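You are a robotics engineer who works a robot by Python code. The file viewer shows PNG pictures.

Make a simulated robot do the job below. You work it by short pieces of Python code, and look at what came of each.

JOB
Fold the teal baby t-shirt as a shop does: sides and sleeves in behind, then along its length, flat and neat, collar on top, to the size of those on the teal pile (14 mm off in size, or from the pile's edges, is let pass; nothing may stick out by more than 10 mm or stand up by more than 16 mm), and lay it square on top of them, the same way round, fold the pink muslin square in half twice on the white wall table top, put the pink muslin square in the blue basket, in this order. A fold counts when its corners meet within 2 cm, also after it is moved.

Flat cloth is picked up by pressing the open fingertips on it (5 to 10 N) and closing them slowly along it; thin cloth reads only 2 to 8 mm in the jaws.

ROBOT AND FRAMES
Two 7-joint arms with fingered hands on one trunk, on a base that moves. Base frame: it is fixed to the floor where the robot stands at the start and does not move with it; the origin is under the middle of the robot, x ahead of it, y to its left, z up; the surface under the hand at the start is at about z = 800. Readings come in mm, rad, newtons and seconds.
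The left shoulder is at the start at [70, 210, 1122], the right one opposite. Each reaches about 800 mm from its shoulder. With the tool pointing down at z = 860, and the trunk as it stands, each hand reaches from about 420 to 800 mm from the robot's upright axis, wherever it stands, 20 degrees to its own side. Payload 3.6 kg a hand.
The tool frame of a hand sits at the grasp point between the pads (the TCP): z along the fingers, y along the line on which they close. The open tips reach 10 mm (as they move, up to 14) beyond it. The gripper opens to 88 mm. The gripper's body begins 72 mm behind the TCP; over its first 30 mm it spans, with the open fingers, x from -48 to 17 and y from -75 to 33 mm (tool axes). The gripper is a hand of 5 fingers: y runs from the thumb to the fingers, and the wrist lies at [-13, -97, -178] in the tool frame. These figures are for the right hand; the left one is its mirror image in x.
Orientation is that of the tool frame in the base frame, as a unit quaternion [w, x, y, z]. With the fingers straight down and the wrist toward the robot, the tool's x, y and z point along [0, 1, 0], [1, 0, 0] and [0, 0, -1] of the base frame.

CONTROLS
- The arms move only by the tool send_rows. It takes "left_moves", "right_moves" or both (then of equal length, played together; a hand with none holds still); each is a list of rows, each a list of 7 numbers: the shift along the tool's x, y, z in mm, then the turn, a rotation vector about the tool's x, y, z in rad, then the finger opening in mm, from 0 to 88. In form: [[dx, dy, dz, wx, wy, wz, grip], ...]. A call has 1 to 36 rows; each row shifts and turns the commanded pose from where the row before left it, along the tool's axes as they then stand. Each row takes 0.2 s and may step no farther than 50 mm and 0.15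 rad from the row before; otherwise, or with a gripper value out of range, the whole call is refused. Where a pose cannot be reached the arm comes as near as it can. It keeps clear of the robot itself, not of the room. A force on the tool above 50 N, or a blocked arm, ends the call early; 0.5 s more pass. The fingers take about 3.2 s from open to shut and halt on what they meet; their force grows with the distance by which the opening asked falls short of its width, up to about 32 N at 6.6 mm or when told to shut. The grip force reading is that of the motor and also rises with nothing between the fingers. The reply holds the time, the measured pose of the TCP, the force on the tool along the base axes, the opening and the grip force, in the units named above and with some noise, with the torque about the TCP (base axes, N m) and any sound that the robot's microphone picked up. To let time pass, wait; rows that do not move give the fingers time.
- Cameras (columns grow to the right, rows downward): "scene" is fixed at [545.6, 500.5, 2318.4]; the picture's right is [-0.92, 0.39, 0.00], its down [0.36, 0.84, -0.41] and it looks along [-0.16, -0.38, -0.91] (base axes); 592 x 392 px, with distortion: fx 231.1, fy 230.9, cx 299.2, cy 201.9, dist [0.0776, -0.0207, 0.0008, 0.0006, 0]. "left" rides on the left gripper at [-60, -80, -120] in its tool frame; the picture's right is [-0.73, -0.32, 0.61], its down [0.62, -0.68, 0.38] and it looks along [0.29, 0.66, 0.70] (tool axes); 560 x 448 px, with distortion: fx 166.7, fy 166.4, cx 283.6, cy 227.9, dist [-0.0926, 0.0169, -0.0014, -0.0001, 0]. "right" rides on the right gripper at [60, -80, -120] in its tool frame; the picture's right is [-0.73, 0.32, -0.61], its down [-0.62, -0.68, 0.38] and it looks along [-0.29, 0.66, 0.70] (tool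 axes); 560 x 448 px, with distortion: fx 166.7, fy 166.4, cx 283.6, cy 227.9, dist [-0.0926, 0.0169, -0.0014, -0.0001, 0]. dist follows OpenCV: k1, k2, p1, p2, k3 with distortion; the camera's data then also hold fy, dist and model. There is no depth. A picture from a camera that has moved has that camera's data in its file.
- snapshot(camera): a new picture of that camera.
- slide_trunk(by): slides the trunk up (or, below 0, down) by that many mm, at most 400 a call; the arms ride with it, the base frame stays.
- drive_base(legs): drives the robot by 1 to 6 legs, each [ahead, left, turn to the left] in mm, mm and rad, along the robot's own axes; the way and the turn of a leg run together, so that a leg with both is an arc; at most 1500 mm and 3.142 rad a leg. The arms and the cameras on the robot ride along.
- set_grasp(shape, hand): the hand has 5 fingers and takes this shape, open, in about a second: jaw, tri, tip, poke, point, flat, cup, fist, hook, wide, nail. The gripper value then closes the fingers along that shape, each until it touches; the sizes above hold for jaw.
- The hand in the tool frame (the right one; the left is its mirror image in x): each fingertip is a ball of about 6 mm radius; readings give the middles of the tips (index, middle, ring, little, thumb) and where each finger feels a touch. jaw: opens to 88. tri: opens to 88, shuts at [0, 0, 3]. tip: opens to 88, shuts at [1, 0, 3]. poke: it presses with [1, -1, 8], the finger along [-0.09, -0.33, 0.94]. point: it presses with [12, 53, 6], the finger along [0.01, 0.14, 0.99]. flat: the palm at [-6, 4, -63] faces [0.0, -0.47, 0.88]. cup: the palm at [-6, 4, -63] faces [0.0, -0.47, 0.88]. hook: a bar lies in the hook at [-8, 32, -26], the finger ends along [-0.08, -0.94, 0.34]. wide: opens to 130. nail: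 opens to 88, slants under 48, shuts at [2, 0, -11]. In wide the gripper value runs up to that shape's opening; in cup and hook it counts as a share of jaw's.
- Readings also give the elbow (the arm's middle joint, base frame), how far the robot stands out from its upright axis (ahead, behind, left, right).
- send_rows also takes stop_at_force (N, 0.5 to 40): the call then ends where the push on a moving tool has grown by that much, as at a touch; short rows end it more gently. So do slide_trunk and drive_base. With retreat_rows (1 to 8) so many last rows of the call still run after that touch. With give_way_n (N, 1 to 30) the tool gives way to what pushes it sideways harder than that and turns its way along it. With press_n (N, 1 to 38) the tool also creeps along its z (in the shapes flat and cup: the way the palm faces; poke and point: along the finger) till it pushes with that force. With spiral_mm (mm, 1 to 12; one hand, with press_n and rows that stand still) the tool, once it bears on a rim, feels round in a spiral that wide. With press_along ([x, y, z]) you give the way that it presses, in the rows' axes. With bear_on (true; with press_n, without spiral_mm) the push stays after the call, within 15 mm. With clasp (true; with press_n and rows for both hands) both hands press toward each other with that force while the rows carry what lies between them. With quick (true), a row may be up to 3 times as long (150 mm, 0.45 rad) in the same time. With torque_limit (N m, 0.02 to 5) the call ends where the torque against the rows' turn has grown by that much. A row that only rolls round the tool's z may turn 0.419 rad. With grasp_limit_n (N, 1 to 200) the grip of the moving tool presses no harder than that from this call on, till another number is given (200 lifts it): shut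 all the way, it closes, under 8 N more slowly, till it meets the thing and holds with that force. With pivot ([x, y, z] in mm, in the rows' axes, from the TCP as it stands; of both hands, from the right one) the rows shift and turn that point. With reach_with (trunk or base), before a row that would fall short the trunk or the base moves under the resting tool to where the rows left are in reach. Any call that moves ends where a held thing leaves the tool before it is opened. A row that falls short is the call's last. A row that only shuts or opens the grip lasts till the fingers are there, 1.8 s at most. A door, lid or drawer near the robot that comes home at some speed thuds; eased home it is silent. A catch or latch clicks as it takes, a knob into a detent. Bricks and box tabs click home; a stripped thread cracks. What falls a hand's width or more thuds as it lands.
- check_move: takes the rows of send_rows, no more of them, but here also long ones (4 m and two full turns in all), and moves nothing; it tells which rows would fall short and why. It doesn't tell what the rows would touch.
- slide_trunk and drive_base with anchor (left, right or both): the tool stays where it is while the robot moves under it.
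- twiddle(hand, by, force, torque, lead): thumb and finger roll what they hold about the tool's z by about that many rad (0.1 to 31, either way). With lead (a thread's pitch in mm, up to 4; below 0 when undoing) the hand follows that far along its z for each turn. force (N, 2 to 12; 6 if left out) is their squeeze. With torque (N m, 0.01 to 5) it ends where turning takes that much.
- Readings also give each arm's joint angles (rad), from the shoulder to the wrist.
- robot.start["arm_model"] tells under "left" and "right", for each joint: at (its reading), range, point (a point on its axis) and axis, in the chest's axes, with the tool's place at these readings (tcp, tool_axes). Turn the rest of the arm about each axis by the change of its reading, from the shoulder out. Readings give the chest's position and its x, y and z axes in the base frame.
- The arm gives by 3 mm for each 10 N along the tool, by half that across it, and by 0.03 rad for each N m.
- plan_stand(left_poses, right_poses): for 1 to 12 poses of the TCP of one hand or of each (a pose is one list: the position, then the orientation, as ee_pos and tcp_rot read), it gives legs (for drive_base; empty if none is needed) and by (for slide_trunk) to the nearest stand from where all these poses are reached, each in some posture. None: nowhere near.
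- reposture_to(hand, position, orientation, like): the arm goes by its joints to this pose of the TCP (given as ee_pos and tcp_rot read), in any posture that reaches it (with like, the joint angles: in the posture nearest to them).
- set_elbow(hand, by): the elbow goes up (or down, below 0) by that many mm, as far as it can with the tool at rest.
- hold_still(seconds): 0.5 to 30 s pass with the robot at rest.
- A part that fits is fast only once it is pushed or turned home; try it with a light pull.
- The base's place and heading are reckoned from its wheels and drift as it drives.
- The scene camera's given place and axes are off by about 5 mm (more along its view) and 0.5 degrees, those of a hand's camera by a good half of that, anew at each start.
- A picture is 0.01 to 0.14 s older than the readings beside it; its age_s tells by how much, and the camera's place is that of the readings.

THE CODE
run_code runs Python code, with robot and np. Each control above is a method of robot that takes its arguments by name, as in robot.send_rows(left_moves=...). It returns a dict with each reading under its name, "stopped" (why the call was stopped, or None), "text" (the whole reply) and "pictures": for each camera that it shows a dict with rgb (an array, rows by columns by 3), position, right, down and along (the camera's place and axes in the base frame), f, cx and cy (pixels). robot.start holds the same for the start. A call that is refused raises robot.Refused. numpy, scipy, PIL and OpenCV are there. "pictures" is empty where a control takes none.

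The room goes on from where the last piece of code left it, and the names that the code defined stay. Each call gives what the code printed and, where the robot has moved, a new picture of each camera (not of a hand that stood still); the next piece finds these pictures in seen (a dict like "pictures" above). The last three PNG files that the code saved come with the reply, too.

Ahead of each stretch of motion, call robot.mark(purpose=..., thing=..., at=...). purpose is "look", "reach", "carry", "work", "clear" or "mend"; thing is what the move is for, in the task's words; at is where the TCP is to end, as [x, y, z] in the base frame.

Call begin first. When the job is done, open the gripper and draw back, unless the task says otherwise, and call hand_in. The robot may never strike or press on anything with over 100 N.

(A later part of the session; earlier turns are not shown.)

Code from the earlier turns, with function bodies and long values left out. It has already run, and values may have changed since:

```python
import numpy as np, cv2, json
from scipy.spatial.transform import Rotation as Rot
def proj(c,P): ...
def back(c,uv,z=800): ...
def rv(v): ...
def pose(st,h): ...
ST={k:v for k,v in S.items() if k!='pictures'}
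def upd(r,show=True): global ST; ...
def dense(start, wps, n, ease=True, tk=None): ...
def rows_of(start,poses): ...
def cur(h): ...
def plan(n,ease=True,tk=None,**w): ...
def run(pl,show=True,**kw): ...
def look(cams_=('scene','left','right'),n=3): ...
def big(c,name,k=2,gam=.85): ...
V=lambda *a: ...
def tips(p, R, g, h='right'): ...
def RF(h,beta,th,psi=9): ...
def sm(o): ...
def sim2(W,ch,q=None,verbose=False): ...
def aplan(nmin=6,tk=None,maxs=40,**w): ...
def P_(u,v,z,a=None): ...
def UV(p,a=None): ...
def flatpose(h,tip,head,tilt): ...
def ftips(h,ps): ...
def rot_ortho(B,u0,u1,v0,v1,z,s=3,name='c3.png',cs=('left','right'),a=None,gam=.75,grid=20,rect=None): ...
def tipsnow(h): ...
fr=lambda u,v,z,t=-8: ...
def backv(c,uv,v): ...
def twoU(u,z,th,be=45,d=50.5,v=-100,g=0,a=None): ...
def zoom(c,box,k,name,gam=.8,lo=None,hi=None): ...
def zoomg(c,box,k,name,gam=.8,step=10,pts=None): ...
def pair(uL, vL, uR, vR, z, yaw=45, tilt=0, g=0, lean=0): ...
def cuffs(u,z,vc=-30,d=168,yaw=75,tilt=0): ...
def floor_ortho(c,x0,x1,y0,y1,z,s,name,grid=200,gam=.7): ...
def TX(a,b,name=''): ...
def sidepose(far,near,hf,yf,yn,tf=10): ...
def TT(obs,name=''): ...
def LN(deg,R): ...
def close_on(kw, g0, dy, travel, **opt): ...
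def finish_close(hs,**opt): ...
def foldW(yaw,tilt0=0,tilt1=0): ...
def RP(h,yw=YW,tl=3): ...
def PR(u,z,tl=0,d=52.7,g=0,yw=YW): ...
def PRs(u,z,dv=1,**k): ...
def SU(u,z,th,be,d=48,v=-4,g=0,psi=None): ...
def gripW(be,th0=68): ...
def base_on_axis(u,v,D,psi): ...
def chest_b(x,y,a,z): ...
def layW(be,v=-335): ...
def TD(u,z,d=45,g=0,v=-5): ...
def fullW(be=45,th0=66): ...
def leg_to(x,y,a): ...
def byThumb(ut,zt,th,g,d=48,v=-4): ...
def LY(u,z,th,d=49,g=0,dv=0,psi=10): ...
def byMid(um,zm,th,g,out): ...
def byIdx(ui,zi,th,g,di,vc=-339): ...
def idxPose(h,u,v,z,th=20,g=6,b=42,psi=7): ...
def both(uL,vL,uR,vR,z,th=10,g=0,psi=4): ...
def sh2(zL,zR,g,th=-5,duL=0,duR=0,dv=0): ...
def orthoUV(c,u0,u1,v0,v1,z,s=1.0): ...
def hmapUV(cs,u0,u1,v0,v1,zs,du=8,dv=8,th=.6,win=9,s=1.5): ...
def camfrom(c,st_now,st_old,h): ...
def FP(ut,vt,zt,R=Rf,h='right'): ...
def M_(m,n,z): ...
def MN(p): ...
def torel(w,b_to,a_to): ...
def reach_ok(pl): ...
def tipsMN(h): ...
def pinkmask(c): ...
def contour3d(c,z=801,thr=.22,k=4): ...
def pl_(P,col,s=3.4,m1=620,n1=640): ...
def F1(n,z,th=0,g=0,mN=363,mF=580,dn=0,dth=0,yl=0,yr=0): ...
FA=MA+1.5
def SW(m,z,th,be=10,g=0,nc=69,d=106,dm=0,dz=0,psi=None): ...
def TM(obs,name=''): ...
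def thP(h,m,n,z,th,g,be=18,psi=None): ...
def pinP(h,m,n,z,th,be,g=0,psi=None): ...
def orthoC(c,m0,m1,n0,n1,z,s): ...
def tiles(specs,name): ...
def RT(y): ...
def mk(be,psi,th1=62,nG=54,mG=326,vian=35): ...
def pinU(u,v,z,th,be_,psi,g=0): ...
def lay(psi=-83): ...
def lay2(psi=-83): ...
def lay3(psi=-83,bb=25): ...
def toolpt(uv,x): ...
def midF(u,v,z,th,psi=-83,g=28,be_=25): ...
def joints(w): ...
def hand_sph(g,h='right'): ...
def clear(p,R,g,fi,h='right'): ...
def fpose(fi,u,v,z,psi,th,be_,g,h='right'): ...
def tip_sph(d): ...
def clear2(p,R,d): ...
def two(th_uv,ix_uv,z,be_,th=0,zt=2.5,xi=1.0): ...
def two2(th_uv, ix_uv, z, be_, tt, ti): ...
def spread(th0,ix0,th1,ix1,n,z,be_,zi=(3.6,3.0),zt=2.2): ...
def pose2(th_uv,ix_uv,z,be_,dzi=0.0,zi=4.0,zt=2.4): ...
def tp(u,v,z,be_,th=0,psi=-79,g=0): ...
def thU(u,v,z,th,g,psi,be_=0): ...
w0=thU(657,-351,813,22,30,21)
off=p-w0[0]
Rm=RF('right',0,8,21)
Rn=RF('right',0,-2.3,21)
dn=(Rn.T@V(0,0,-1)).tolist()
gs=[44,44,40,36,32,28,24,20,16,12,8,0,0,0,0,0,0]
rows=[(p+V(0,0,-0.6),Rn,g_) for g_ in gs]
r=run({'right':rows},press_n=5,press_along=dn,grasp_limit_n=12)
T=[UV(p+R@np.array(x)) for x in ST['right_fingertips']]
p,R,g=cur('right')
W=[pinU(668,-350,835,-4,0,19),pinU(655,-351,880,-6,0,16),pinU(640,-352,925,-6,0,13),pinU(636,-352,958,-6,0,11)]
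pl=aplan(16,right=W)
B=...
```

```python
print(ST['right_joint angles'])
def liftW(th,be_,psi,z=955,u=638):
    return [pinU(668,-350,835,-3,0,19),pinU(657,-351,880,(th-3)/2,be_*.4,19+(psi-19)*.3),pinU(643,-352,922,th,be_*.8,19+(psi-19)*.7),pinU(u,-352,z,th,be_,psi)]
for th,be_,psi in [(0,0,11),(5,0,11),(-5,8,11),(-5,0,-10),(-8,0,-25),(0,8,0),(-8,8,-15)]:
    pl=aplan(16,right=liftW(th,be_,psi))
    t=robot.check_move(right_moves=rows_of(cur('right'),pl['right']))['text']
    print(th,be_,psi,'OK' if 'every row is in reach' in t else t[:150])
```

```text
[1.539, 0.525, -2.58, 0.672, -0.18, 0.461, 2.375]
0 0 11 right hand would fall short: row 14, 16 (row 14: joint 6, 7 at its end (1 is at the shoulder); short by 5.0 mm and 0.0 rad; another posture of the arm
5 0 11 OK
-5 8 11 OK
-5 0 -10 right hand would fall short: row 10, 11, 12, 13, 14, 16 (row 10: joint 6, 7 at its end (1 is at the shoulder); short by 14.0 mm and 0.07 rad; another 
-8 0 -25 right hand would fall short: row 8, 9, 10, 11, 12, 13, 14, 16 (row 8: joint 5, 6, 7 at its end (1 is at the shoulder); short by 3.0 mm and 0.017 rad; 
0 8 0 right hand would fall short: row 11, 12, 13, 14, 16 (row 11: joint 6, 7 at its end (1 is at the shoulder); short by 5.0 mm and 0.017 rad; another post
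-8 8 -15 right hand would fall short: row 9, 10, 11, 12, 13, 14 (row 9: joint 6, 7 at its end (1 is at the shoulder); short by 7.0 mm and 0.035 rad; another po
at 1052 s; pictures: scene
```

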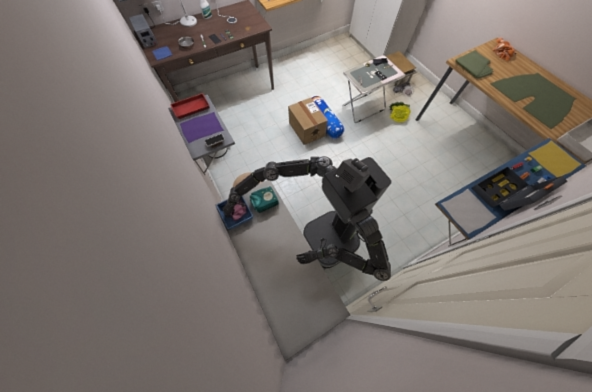

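```python
def tst(W,n=16,lab=''):
    pl=aplan(n,right=W)['right']
    rows=rows_of(cur('right'),pl)
    if len(rows)>36:
        pl=dense(cur('right'),W,36); rows=rows_of(cur('right'),pl)
    t=robot.check_move(right_moves=rows)['text']
    print(lab,len(rows),'OK' if 'every row is in reach' in t else t[:260])
for th,be_,psi in [(5,0,11),(8,5,11),(10,0,15),(-5,8,11)]:
    tst(liftW(th,be_,psi)+[pinU(638,-330,955,0,be_,-35),pinU(640,-300,950,-15,be_,-83),pinU(640,-330,895,-25,be_,-83),pinU(638,-390,825,-15,be_,-83)],lab=str((th,be_,psi)))
```

```text
(5, 0, 11) 36 right hand would fall short: row 14, 15, 16, 17, 18, 19, 20, 21, 22, 23, 24, 25, 26, 27, 28, 29, 30, 31, 32, 33, 34, 35, 36 (row 14: joint 6, 7 at its end (1 is at the shoulder); short by 3.0 mm and 0.157 rad; the last pose is in reach with the trunk moved by 
(8, 5, 11) 36 right hand would fall short: row 14, 15, 16, 17, 18, 19, 20, 21, 22, 23, 24, 25, 26, 27, 28, 29, 30, 31, 32, 33, 34, 35, 36 (row 14: joint 6, 7 at its end (1 is at the shoulder); short by 2.0 mm and 0.052 rad; another posture of the arm reaches the last pose; 
(10, 0, 15) 36 right hand would fall short: row 15, 16, 17, 18, 19, 20, 21, 22, 23, 24, 25, 26, 27, 28, 29, 30, 31, 32, 33, 34, 35, 36 (row 15: joint 6, 7 at its end (1 is at the shoulder); short by 4.0 mm and 0.175 rad; the last pose is in reach with the trunk moved by -50.
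(-5, 8, 11) 36 right hand would fall short: row 13, 14, 15, 16, 17, 18, 19, 20, 21, 22, 23, 24, 25, 26, 27, 28, 29, 30, 31, 32, 33, 34, 35, 36 (row 13: joint 3, 7 at its end (1 is at the shoulder); short by 5.0 mm and 0.017 rad; another posture of the arm reaches the last po
at 1052 s; pictures: scene
```

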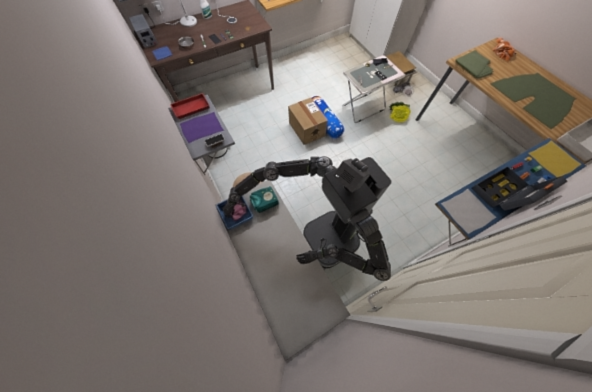

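```python
def liftW2(thm,be_=0,th=6):
    return [pinU(670,-350,832,thm*.55,be_*.5,21),pinU(664,-351,858,thm,be_,21),pinU(646,-352,915,thm*.75,be_,15),pinU(638,-352,955,th,be_,8)]
for thm,be_ in [(16,0),(24,0),(30,0),(20,8),(14,12)]:
    tst(liftW2(thm,be_),lab='lift '+str((thm,be_)))
    tst(liftW2(thm,be_)+[pinU(638,-330,955,-3,be_,-35),pinU(640,-300,950,-15,be_,-83),pinU(640,-330,895,-25,be_,-83),pinU(638,-390,825,-15,be_,-83)],lab='  all '+str((thm,be_)))
```

```text
lift (16, 0) 16 OK
  all (16, 0) 36 right hand would fall short: row 15, 16, 17, 18, 19, 20, 21, 22, 23, 24, 25, 26, 27, 28, 29, 30, 31, 32, 33, 34, 35, 36 (row 15: joint 6, 7 at its end (1 is at the shoulder); short by 4.0 mm and 0.122 rad; the last pose is in reach with the trunk moved by -50.
lift (24, 0) 16 OK
  all (24, 0) 36 right hand would fall short: row 16, 17, 18, 19, 20, 21, 22, 23, 24, 25, 26, 27, 28, 29, 30, 31, 32, 33, 34, 35, 36 (row 16: joint 6, 7 at its end (1 is at the shoulder); short by 4.0 mm and 0.209 rad; the last pose is in reach with the trunk moved by -50.0 mm
lift (30, 0) 16 OK
  all (30, 0) 36 right hand would fall short: row 16, 17, 18, 19, 20, 21, 22, 23, 24, 25, 26, 27, 28, 29, 30, 31, 32, 33, 34, 35, 36 (row 16: joint 6, 7 at its end (1 is at the shoulder); short by 3.0 mm and 0.087 rad; the last pose is in reach with the trunk moved by -50.0 mm
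lift (20, 8) 16 OK
  all (20, 8) 36 right hand would fall short: row 16, 17, 18, 19, 20, 21, 22, 23, 24, 25, 26, 27, 28, 29, 30, 31, 32, 33, 34, 35, 36 (row 16: joint 6, 7 at its end (1 is at the shoulder); short by 6.0 mm and 0.227 rad; another posture of the arm reaches the last pose; with rea
lift (14, 12) 16 OK
  all (14, 12) 36 right hand would fall short: row 15, 16, 17, 18, 19, 20, 21, 22, 23, 24, 25, 26, 27, 28, 29, 30, 31, 32, 33, 34, 35, 36 (row 15: joint 3, 7 at its end (1 is at the shoulder); short by 3.0 mm and 0.14 rad; another posture of the arm reaches the last pose; with
at 1052 s; pictures: scene
```

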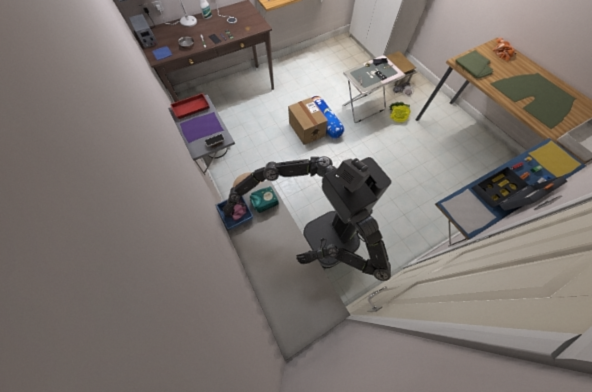

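```python
def layU(th,be_,psi):
    return [pinU(590,-350,926,th,be_,psi),pinU(636,-350,906,th,be_,psi),pinU(662,-350,879,th*.7,be_,psi),pinU(676,-350,848,th*.4,be_*.5,psi),pinU(682,-350,819,-2,0,psi)]
for th,be_,psi in [(-15,0,11),(-15,8,11),(-10,0,15),(-10,8,11),(-5,0,11),(0,0,11),(-15,0,21)]:
    L_=[pinU(668,-350,835,-2,0,19),pinU(650,-351,880,0,be_*.5,18),pinU(620,-351,922,0,be_,psi+2),pinU(600,-351,945,0,be_,psi)]
    tst(L_,lab='lift '+str((th,be_,psi)))
    tst(L_+layU(th,be_,psi),n=30,lab='   all')
```

```text
lift (-15, 0, 11) 16 right hand would fall short: row 12, 13, 14, 16 (row 12: joint 6, 7 at its end (1 is at the shoulder); short by 7.0 mm and 0.017 rad; another posture of the arm reaches the last pose; with reach_with the robot looks for a place from which the rows are in reach
   all 30 right hand would fall short: row 13, 14, 15, 16 (row 13: joint 6, 7 at its end (1 is at the shoulder); short by 13.0 mm and 0.017 rad; another posture of the arm reaches the last pose; with reach_with the robot looks for a place from which the rows are in reac
lift (-15, 8, 11) 16 right hand would fall short: row 12, 13, 15 (row 12: joint 3, 7 at its end (1 is at the shoulder); short by 8.0 mm and 0.017 rad; another posture of the arm reaches the last pose; with reach_with the robot looks for a place from which the rows are in reach)
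ri
   all 30 right hand would fall short: row 13, 14, 20, 21 (row 13: joint 3, 7 at its end (1 is at the shoulder); short by 12.0 mm and 0.017 rad; another posture of the arm reaches the last pose; with reach_with the robot looks for a place from which the rows are in reac
lift (-10, 0, 15) 16 right hand would fall short: row 14, 16 (row 14: joint 6, 7 at its end (1 is at the shoulder); short by 7.0 mm and 0.017 rad; another posture of the arm reaches the last pose; with reach_with the robot looks for a place from which the rows are in reach)
right 
   all 30 right hand would fall short: row 14, 15, 16 (row 14: joint 6, 7 at its end (1 is at the shoulder); short by 13.0 mm and 0.017 rad; another posture of the arm reaches the last pose; with reach_with the robot looks for a place from which the rows are in reach)
r
lift (-10, 8, 11) 16 right hand would fall short: row 12, 13, 15 (row 12: joint 3, 7 at its end (1 is at the shoulder); short by 8.0 mm and 0.017 rad; another posture of the arm reaches the last pose; with reach_with the robot looks for a place from which the rows are in reach)
ri
   all 30 right hand would fall short: row 14, 26 (row 14: joint 3, 7 at its end (1 is at the shoulder); short by 25.0 mm and 0.035 rad; another posture of the arm reaches the last pose; with reach_with the robot looks for a place from which the rows are in reach)
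right
lift (-5, 0, 11) 16 right hand would fall short: row 12, 13, 14, 16 (row 12: joint 6, 7 at its end (1 is at the shoulder); short by 7.0 mm and 0.017 rad; another posture of the arm reaches the last pose; with reach_with the robot looks for a place from which the rows are in reach
   all 30 right hand would fall short: row 14, 15, 16, 28, 30 (row 14: joint 6, 7 at its end (1 is at the shoulder); short by 14.0 mm and 0.017 rad; another posture of the arm reaches the last pose; with reach_with the robot looks for a place from which the rows are in 
lift (0, 0, 11) 16 right hand would fall short: row 12, 13, 14, 16 (row 12: joint 6, 7 at its end (1 is at the shoulder); short by 7.0 mm and 0.017 rad; another posture of the arm reaches the last pose; with reach_with the robot looks for a place from which the rows are in reach
   all 30 right hand would fall short: row 14, 15, 30 (row 14: joint 6, 7 at its end (1 is at the shoulder); short by 7.0 mm and 0.017 rad; another posture of the arm reaches the last pose; with reach_with the robot looks for a place from which the rows are in reach)
ri
lift (-15, 0, 21) 16 OK
   all 30 right hand would fall short: row 15, 16 (row 15: joint 6, 7 at its end (1 is at the shoulder); short by 4.0 mm and 0.052 rad; another posture of the arm reaches the last pose; with reach_with the robot looks for a place from which the rows are in reach)
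right
at 1052 s; pictures: scene
```

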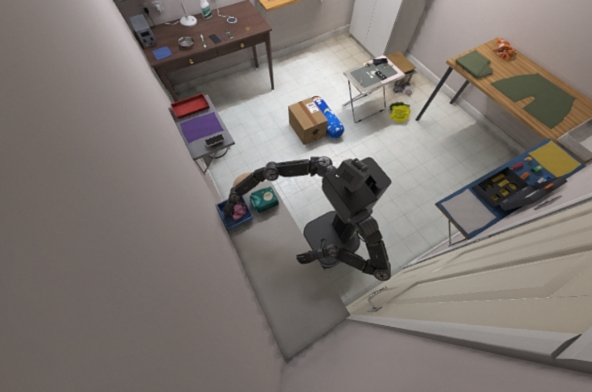

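```python
def tstL(W,lab=''):
    rows=rows_of(cur('right'),W)
    t=robot.check_move(right_moves=rows)['text']
    print(lab,'OK' if 'every row is in reach' in t else t[:230])
for thm in (25,35,45):
  for be_ in (0,10):
    W=[pinU(668,-350,835,thm*.4,0,21),pinU(655,-351,880,thm*.85,be_*.5,19),pinU(640,-352,935,thm,be_,12),pinU(636,-345,950,thm*.9,be_,-20),pinU(638,-325,950,thm*.4,be_,-55),pinU(640,-300,945,-12,be_,-83),pinU(640,-340,900,-25,be_,-83),pinU(638,-390,825,-15,be_,-83)]
    tstL(W,str((thm,be_)))
```

```text
(25, 0) right hand would fall short: row 8 (row 8: the arm is stretched; short by 10.0 mm and 0.017 rad; the last pose is in reach with the trunk moved by -50.0 mm; with reach_with the robot looks for a place from which the rows are in re
(25, 10) OK
(35, 0) right hand would fall short: row 8 (row 8: the arm is stretched; short by 10.0 mm and 0.017 rad; the last pose is in reach with the trunk moved by -50.0 mm; with reach_with the robot looks for a place from which the rows are in re
(35, 10) OK
(45, 0) right hand would fall short: row 8 (row 8: the arm is stretched; short by 10.0 mm and 0.017 rad; the last pose is in reach with the trunk moved by -50.0 mm; with reach_with the robot looks for a place from which the rows are in re
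(45, 10) OK
at 1052 s; pictures: scene
```

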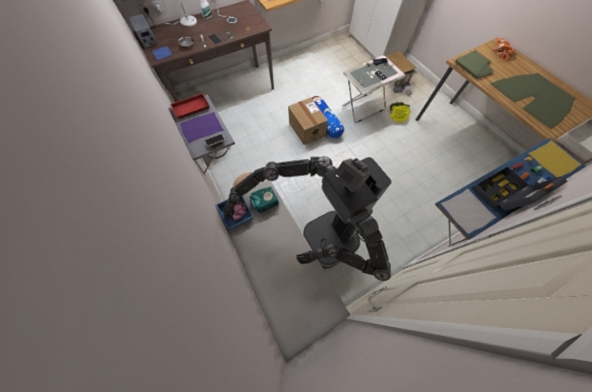

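```python
W=[pinU(668,-350,835,10,0,21),pinU(655,-351,880,22,2,19),pinU(640,-352,940,27,4,12),pinU(636,-345,966,24,5,-20),pinU(638,-328,968,10,6,-55),pinU(640,-312,966,-6,6,-80)]
pl=aplan(30,right=W); print(len(pl['right']))
if len(pl['right'])<=36 and reach_ok(pl):
    run(pl)
    print(ST['right_joint angles'])
    B=look(n=8)
    zoomg(B['right'],(160,170,380,380),5,'c2.png',gam=0.5)
    zoomg(B['left'],(380,60,530,200),7,'c1.png',gam=0.6)
    c=B['scene']; zoomg(c,(215,185,265,235),16,'c3.png',gam=0.7)
```

```text
36
t 1059.8 stopped None
  left [404.8, 239.4, 880.1] F [2.3, -1.2, 0.3] open 29.2 ff 0.0 elbow [10.0, 503.0, 956.0]
  right [687.1, -184.8, 968.6] F [-0.4, 0.4, 0.3] open 9.9 ff 12.0 elbow [385.0, -232.0, 1234.0]
  err right [-0.4 -0.2 -0.9] deg 0.2
[1.864, 0.525, -2.241, 1.105, 1.503, -1.396, 2.107]
at 1060 s; pictures: scene, right, c2.png, c1.png, c3.png
```

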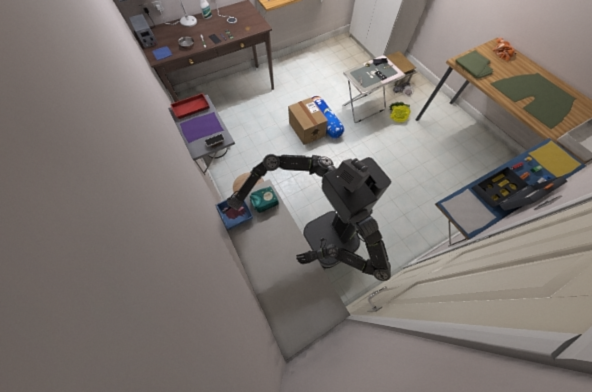

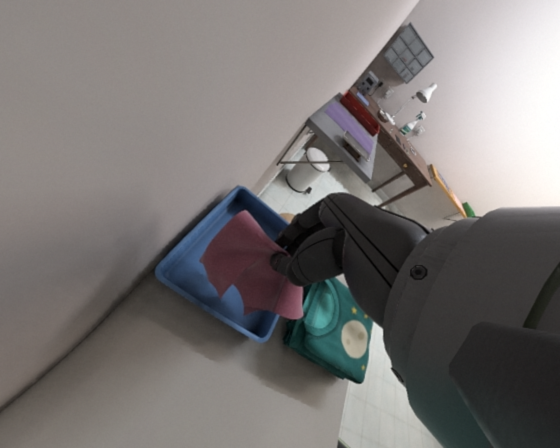

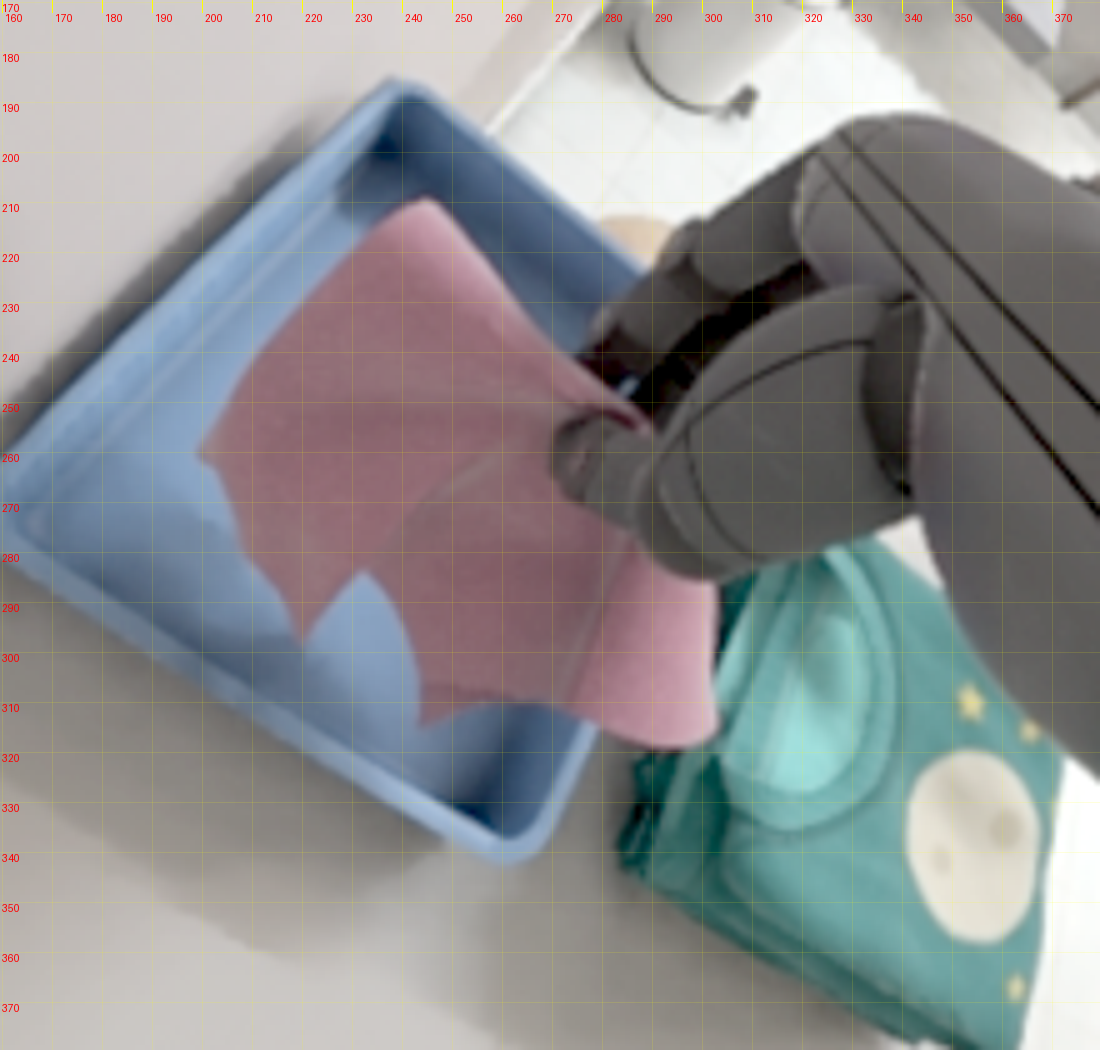

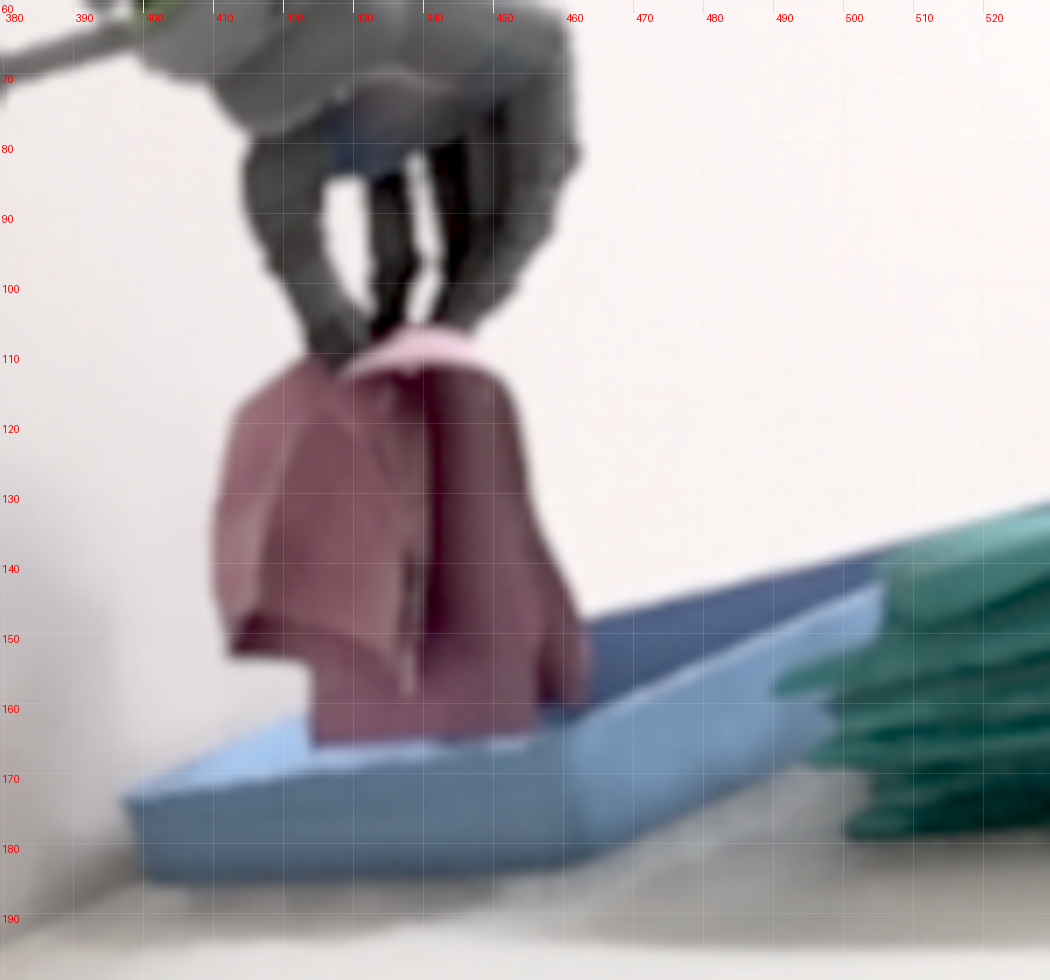

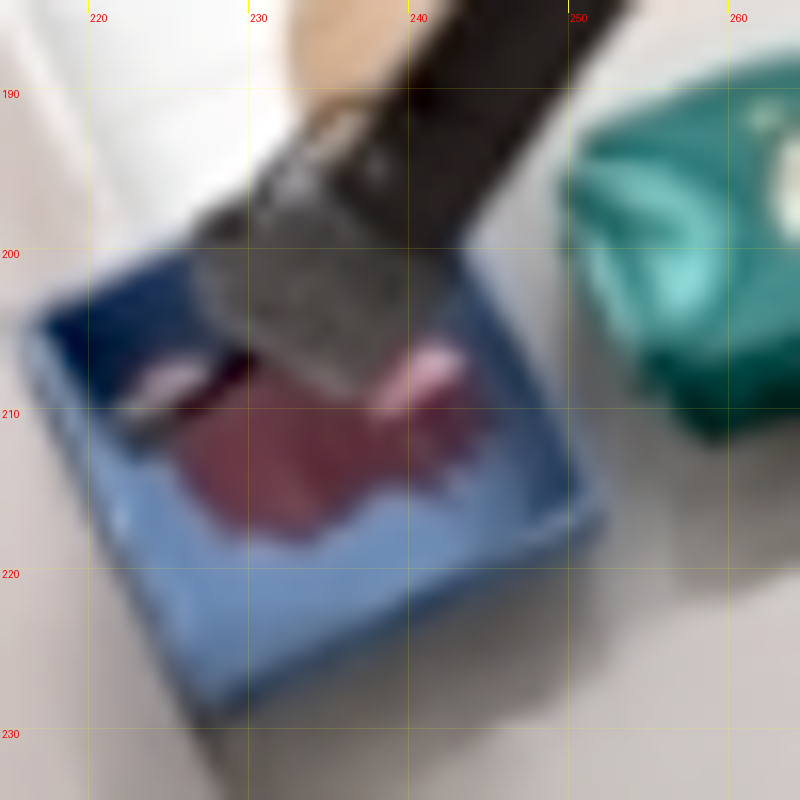

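```python
B=look(n=20)
L,Rr,S=B['left'],B['right'],B['scene']
zoomg(L,(402,100,472,175),14,'c1.png',gam=0.5,step=5)
zoomg(Rr,(190,200,315,330),8,'c2.png',gam=0.45,step=5)
print(UV(L['position']),UV(Rr['position']))
def epi(uvR,name):
    o=Rr['position']; out=[]
    for z in (845,860,875,890,905):
        P=back(Rr,np.array(uvR,float),z).reshape(3); out.append((z,np.round(UV(P)[:2]).tolist(),np.round(proj(L,P),1).tolist()))
    print(name,out)
for nm,uv in (('far fold1 corner',(199,260)),('point',(220,298)),('notch',(232,284)),('corner a',(244,315)),('corner b',(244,306))): epi(uv,nm)
```

```text
[299.8 162.4 939.9] [ 685.9 -246.1 1100.6]
far fold1 corner [(845, [701.0, -301.0], [416.2, 166.8]), (860, [700.0, -297.0], [414.5, 162.1]), (875, [699.0, -294.0], [412.8, 157.3]), (890, [699.0, -291.0], [411.0, 152.4]), (905, [698.0, -288.0], [409.2, 147.4])]
point [(845, [648.0, -271.0], [426.0, 167.5]), (860, [651.0, -269.0], [423.6, 162.1]), (875, [653.0, -268.0], [421.2, 156.8]), (890, [655.0, -266.0], [418.7, 151.4]), (905, [657.0, -265.0], [416.2, 146.0])]
notch [(845, [643.0, -295.0], [434.6, 164.0]), (860, [646.0, -292.0], [431.7, 158.8]), (875, [648.0, -289.0], [428.8, 153.7]), (890, [651.0, -286.0], [425.9, 148.5]), (905, [653.0, -284.0], [422.8, 143.3])]
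corner a [(845, [606.0, -266.0], [441.4, 165.4]), (860, [611.0, -264.0], [437.9, 159.6]), (875, [616.0, -263.0], [434.3, 154.0]), (890, [620.0, -262.0], [430.8, 148.3]), (905, [625.0, -261.0], [427.2, 142.7])]
corner b [(845, [612.0, -276.0], [442.0, 164.3]), (860, [617.0, -275.0], [438.5, 158.7]), (875, [621.0, -273.0], [435.0, 153.2]), (890, [625.0, -271.0], [431.4, 147.7]), (905, [630.0, -269.0], [427.8, 142.2])]
at 1060 s; pictures: c1.png, c2.png
```

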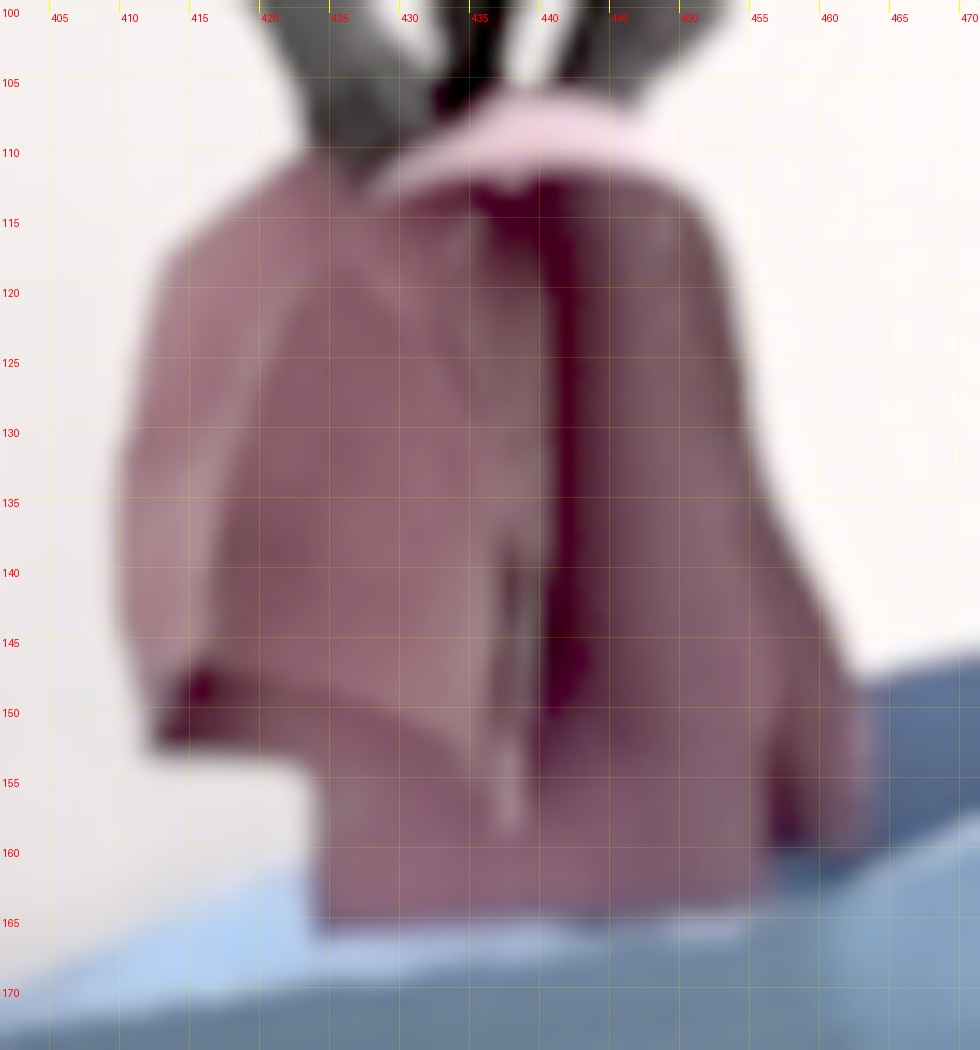

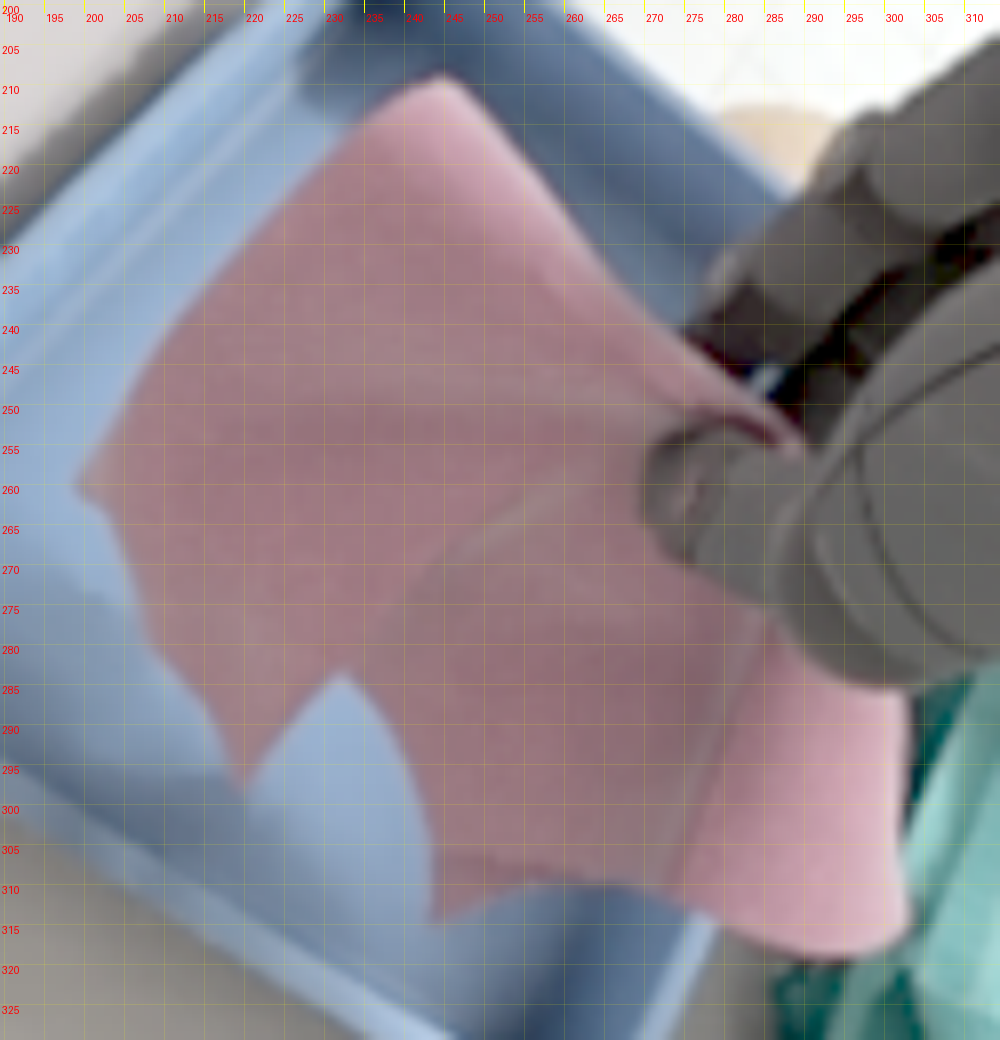

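```python
W=[pinU(646,-302,944,-22,6,-83),pinU(646,-312,930,-26,6,-83),pinU(645,-352,911,-26,6,-83),pinU(643,-378,880,-20,7,-83),pinU(641,-389,848,-12,8,-83),pinU(640,-393,822,-5,8,-83)]
pl=aplan(24,right=W,tk=[0,3,4.2,7,9.5,11.5,13.5])
p,R,g=W[-1]; print([np.round(UV(x)).tolist() for x in tips(p,R,8,'right')],clear(p,R,8,0))
print(len(pl['right']))
if reach_ok(pl):
    robot.mark(purpose='mend',thing='pink muslin square',at=[float(x) for x in W[-1][0]])
    run(pl)
    B=look(n=8)
    zoomg(B['right'],(130,150,370,420),4,'c2.png',gam=0.5)
    rot_ortho(B,550,740,-450,-250,808,s=5,name='c3.png',cs=('right',),gam=0.5,grid=10)
```

```text
[[644.0, -403.0, 822.0], [631.0, -402.0, 820.0], [617.0, -402.0, 821.0], [602.0, -403.0, 830.0], [640.0, -382.0, 825.0]] (np.float64(12.80036353610253), np.float64(-1.7175799393666011))
24
t 1065.2 stopped None
  left [404.8, 239.3, 880.1] F [2.3, -1.6, 0.4] open 29.2 ff 0.1 elbow [10.0, 502.0, 956.0]
  right [702.0, -264.3, 824.1] F [-1.0, 0.6, 1.5] open 9.9 ff 12.1 elbow [390.0, -230.0, 1129.0]
  err right [-0.8 -0.3 -1.4] deg 0.3
at 1065 s; pictures: scene, right, c2.png, c3.png
```

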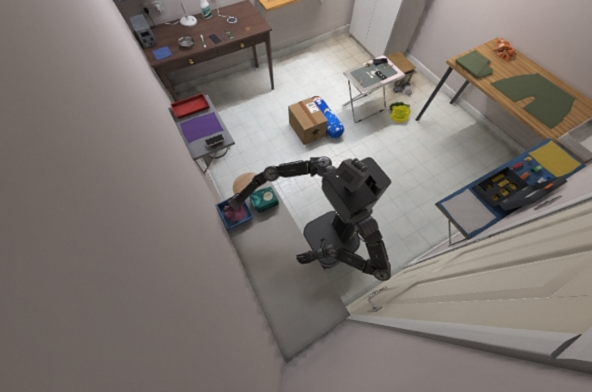

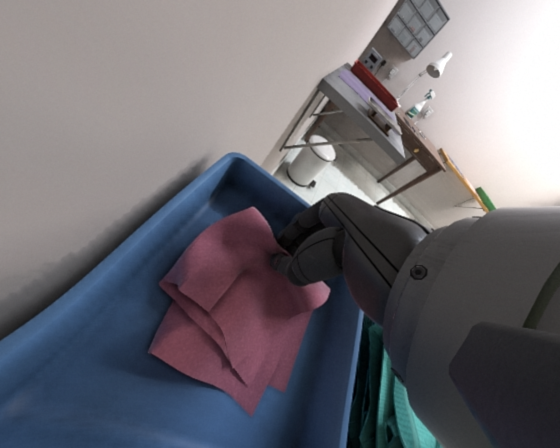

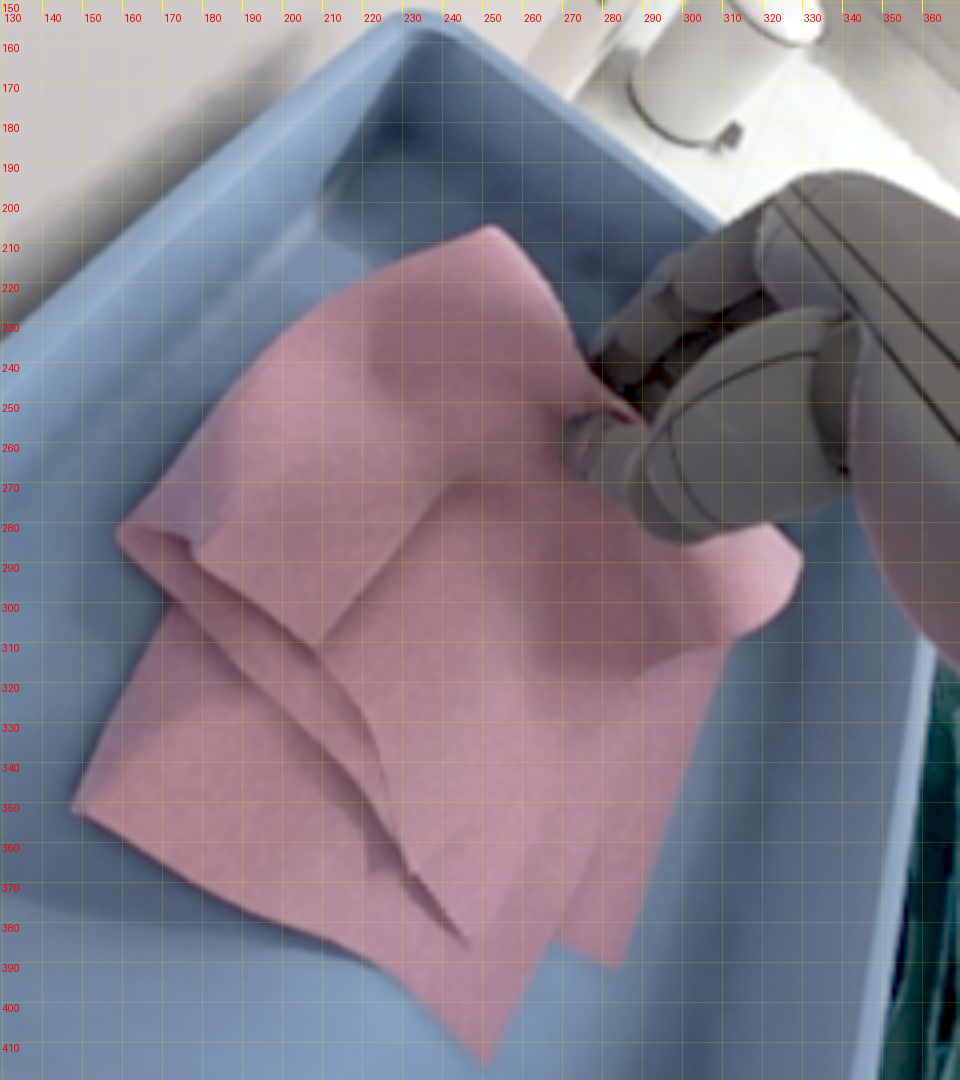

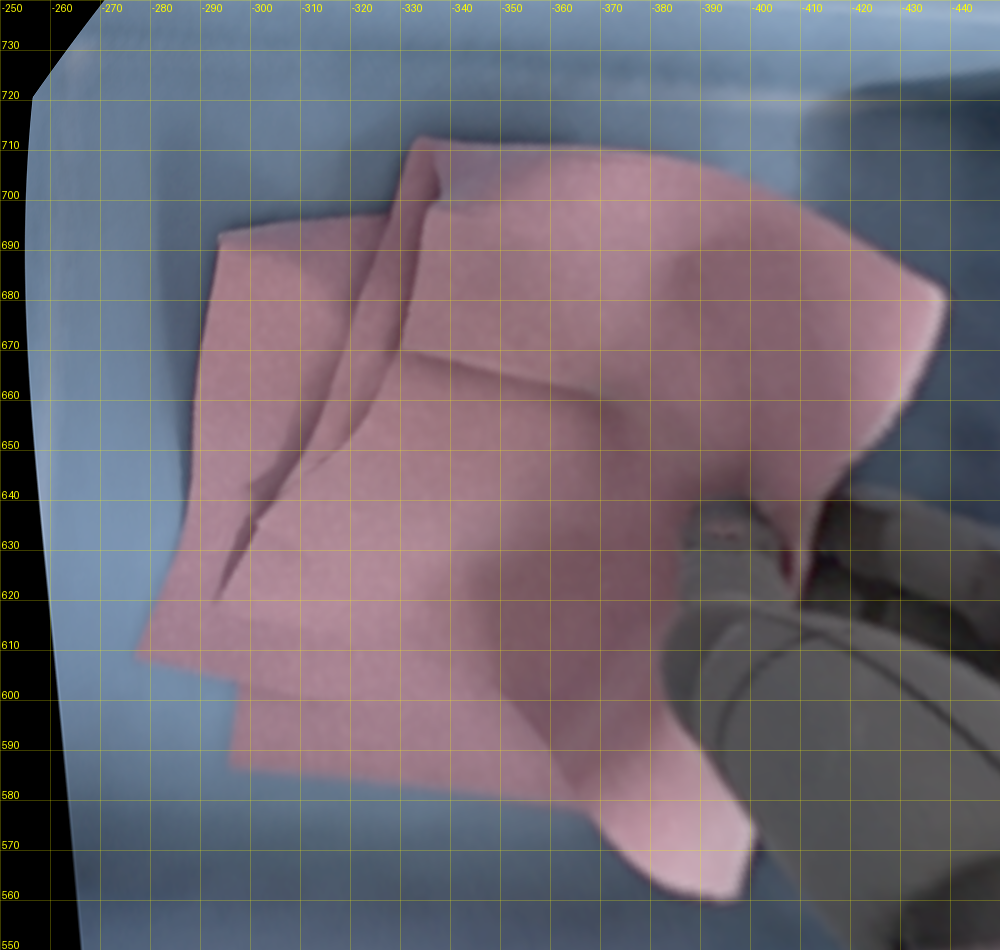

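```python
import linecache
ks=[k for k in linecache.cache if k.startswith('code')]
ks=sorted(ks,key=lambda k:int(k[4:]))
print(len(ks),ks[-5:])
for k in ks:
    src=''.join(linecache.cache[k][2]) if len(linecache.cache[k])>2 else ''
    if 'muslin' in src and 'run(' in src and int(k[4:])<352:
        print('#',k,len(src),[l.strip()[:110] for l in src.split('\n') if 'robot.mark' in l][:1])
```

```text
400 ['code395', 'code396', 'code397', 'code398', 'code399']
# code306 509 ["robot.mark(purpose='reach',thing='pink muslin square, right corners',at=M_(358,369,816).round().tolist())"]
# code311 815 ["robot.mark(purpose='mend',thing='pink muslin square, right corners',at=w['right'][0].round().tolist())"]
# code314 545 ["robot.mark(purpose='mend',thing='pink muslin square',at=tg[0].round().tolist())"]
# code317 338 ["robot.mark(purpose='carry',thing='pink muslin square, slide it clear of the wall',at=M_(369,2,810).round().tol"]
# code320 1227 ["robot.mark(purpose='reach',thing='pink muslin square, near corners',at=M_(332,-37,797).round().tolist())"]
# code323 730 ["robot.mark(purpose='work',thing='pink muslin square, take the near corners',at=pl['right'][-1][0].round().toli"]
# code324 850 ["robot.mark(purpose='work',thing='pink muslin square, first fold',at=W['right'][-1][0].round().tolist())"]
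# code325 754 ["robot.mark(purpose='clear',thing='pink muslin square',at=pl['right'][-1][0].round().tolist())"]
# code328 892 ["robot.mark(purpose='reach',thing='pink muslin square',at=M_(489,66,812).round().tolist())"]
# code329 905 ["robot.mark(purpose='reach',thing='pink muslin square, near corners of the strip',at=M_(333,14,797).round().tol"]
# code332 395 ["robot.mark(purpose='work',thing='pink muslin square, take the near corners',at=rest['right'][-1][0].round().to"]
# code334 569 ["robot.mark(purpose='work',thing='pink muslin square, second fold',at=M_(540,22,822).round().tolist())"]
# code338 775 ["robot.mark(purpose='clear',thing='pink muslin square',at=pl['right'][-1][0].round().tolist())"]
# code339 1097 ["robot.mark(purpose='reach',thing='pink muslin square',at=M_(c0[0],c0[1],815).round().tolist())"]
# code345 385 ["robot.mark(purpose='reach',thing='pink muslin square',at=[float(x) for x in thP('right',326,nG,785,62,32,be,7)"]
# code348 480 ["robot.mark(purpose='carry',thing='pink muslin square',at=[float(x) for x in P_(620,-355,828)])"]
at 1065 s; pictures: none, as the robot has not moved
```

```python
W=[pinU(641,-385,850,-8,8,-83),pinU(642,-350,915,-10,8,-83),pinU(640,-305,975,-8,10,-76),pinU(622,-200,982,2,14,-45),pinU(585,-80,975,10,14,-8),pinU(556,-45,965,10,12,7)]
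pl=aplan(26,right=W); print(len(pl['right']))
if reach_ok(pl):
    robot.mark(purpose='mend',thing='pink muslin square, back to the table to fold it afresh',at=[float(x) for x in M_(400,5,825)])
    run(pl)
    print(ST['right_joint angles'])
    bT=M_(-130,60,0)
    leg=leg_to(bT[0],bT[1],np.radians(FA)); print(leg)
    r=robot.drive_base(legs=[leg]); upd(r)
    print(ST['robot x, y, heading'],MN(cur('right')[0]),MN(cur('left')[0]))
    B=look(n=8)
    big(B['right'],'c2.png',gam=0.65); big(B['left'],'c1.png',gam=0.65)
```

```text
27
t 1071.1 stopped None
  left [404.8, 239.6, 880.0] F [2.3, -1.1, 0.6] open 29.2 ff 0.0 elbow [10.0, 502.0, 956.0]
  right [553.7, 62.5, 968.4] F [-0.2, 0.5, 0.6] open 9.9 ff 11.7 elbow [371.0, -255.0, 1255.0]
  err right [-0.2  1.4  0. ] deg 0.3
[1.951, 0.606, -2.197, 2.054, 0.674, -0.904, 1.962]
[-145.70605486190024, -10.053287090267325, 0.004173047639603078]
t 1073.0 stopped None
  left [256.8, 213.4, 880.6] F [2.1, -0.8, -0.1] open 29.2 ff 0.1 elbow [-138.0, 475.0, 956.0]
  right [406.5, 36.5, 969.8] F [-0.2, 0.4, 0.6] open 9.9 ff 11.9 elbow [226.0, -281.0, 1256.0]
[-137.9, 41.6, 0.118] [408.1  -2.6 969.8] [276.1 187.8 880.6]
at 1076 s; pictures: scene, right, left, c2.png, c1.png
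```

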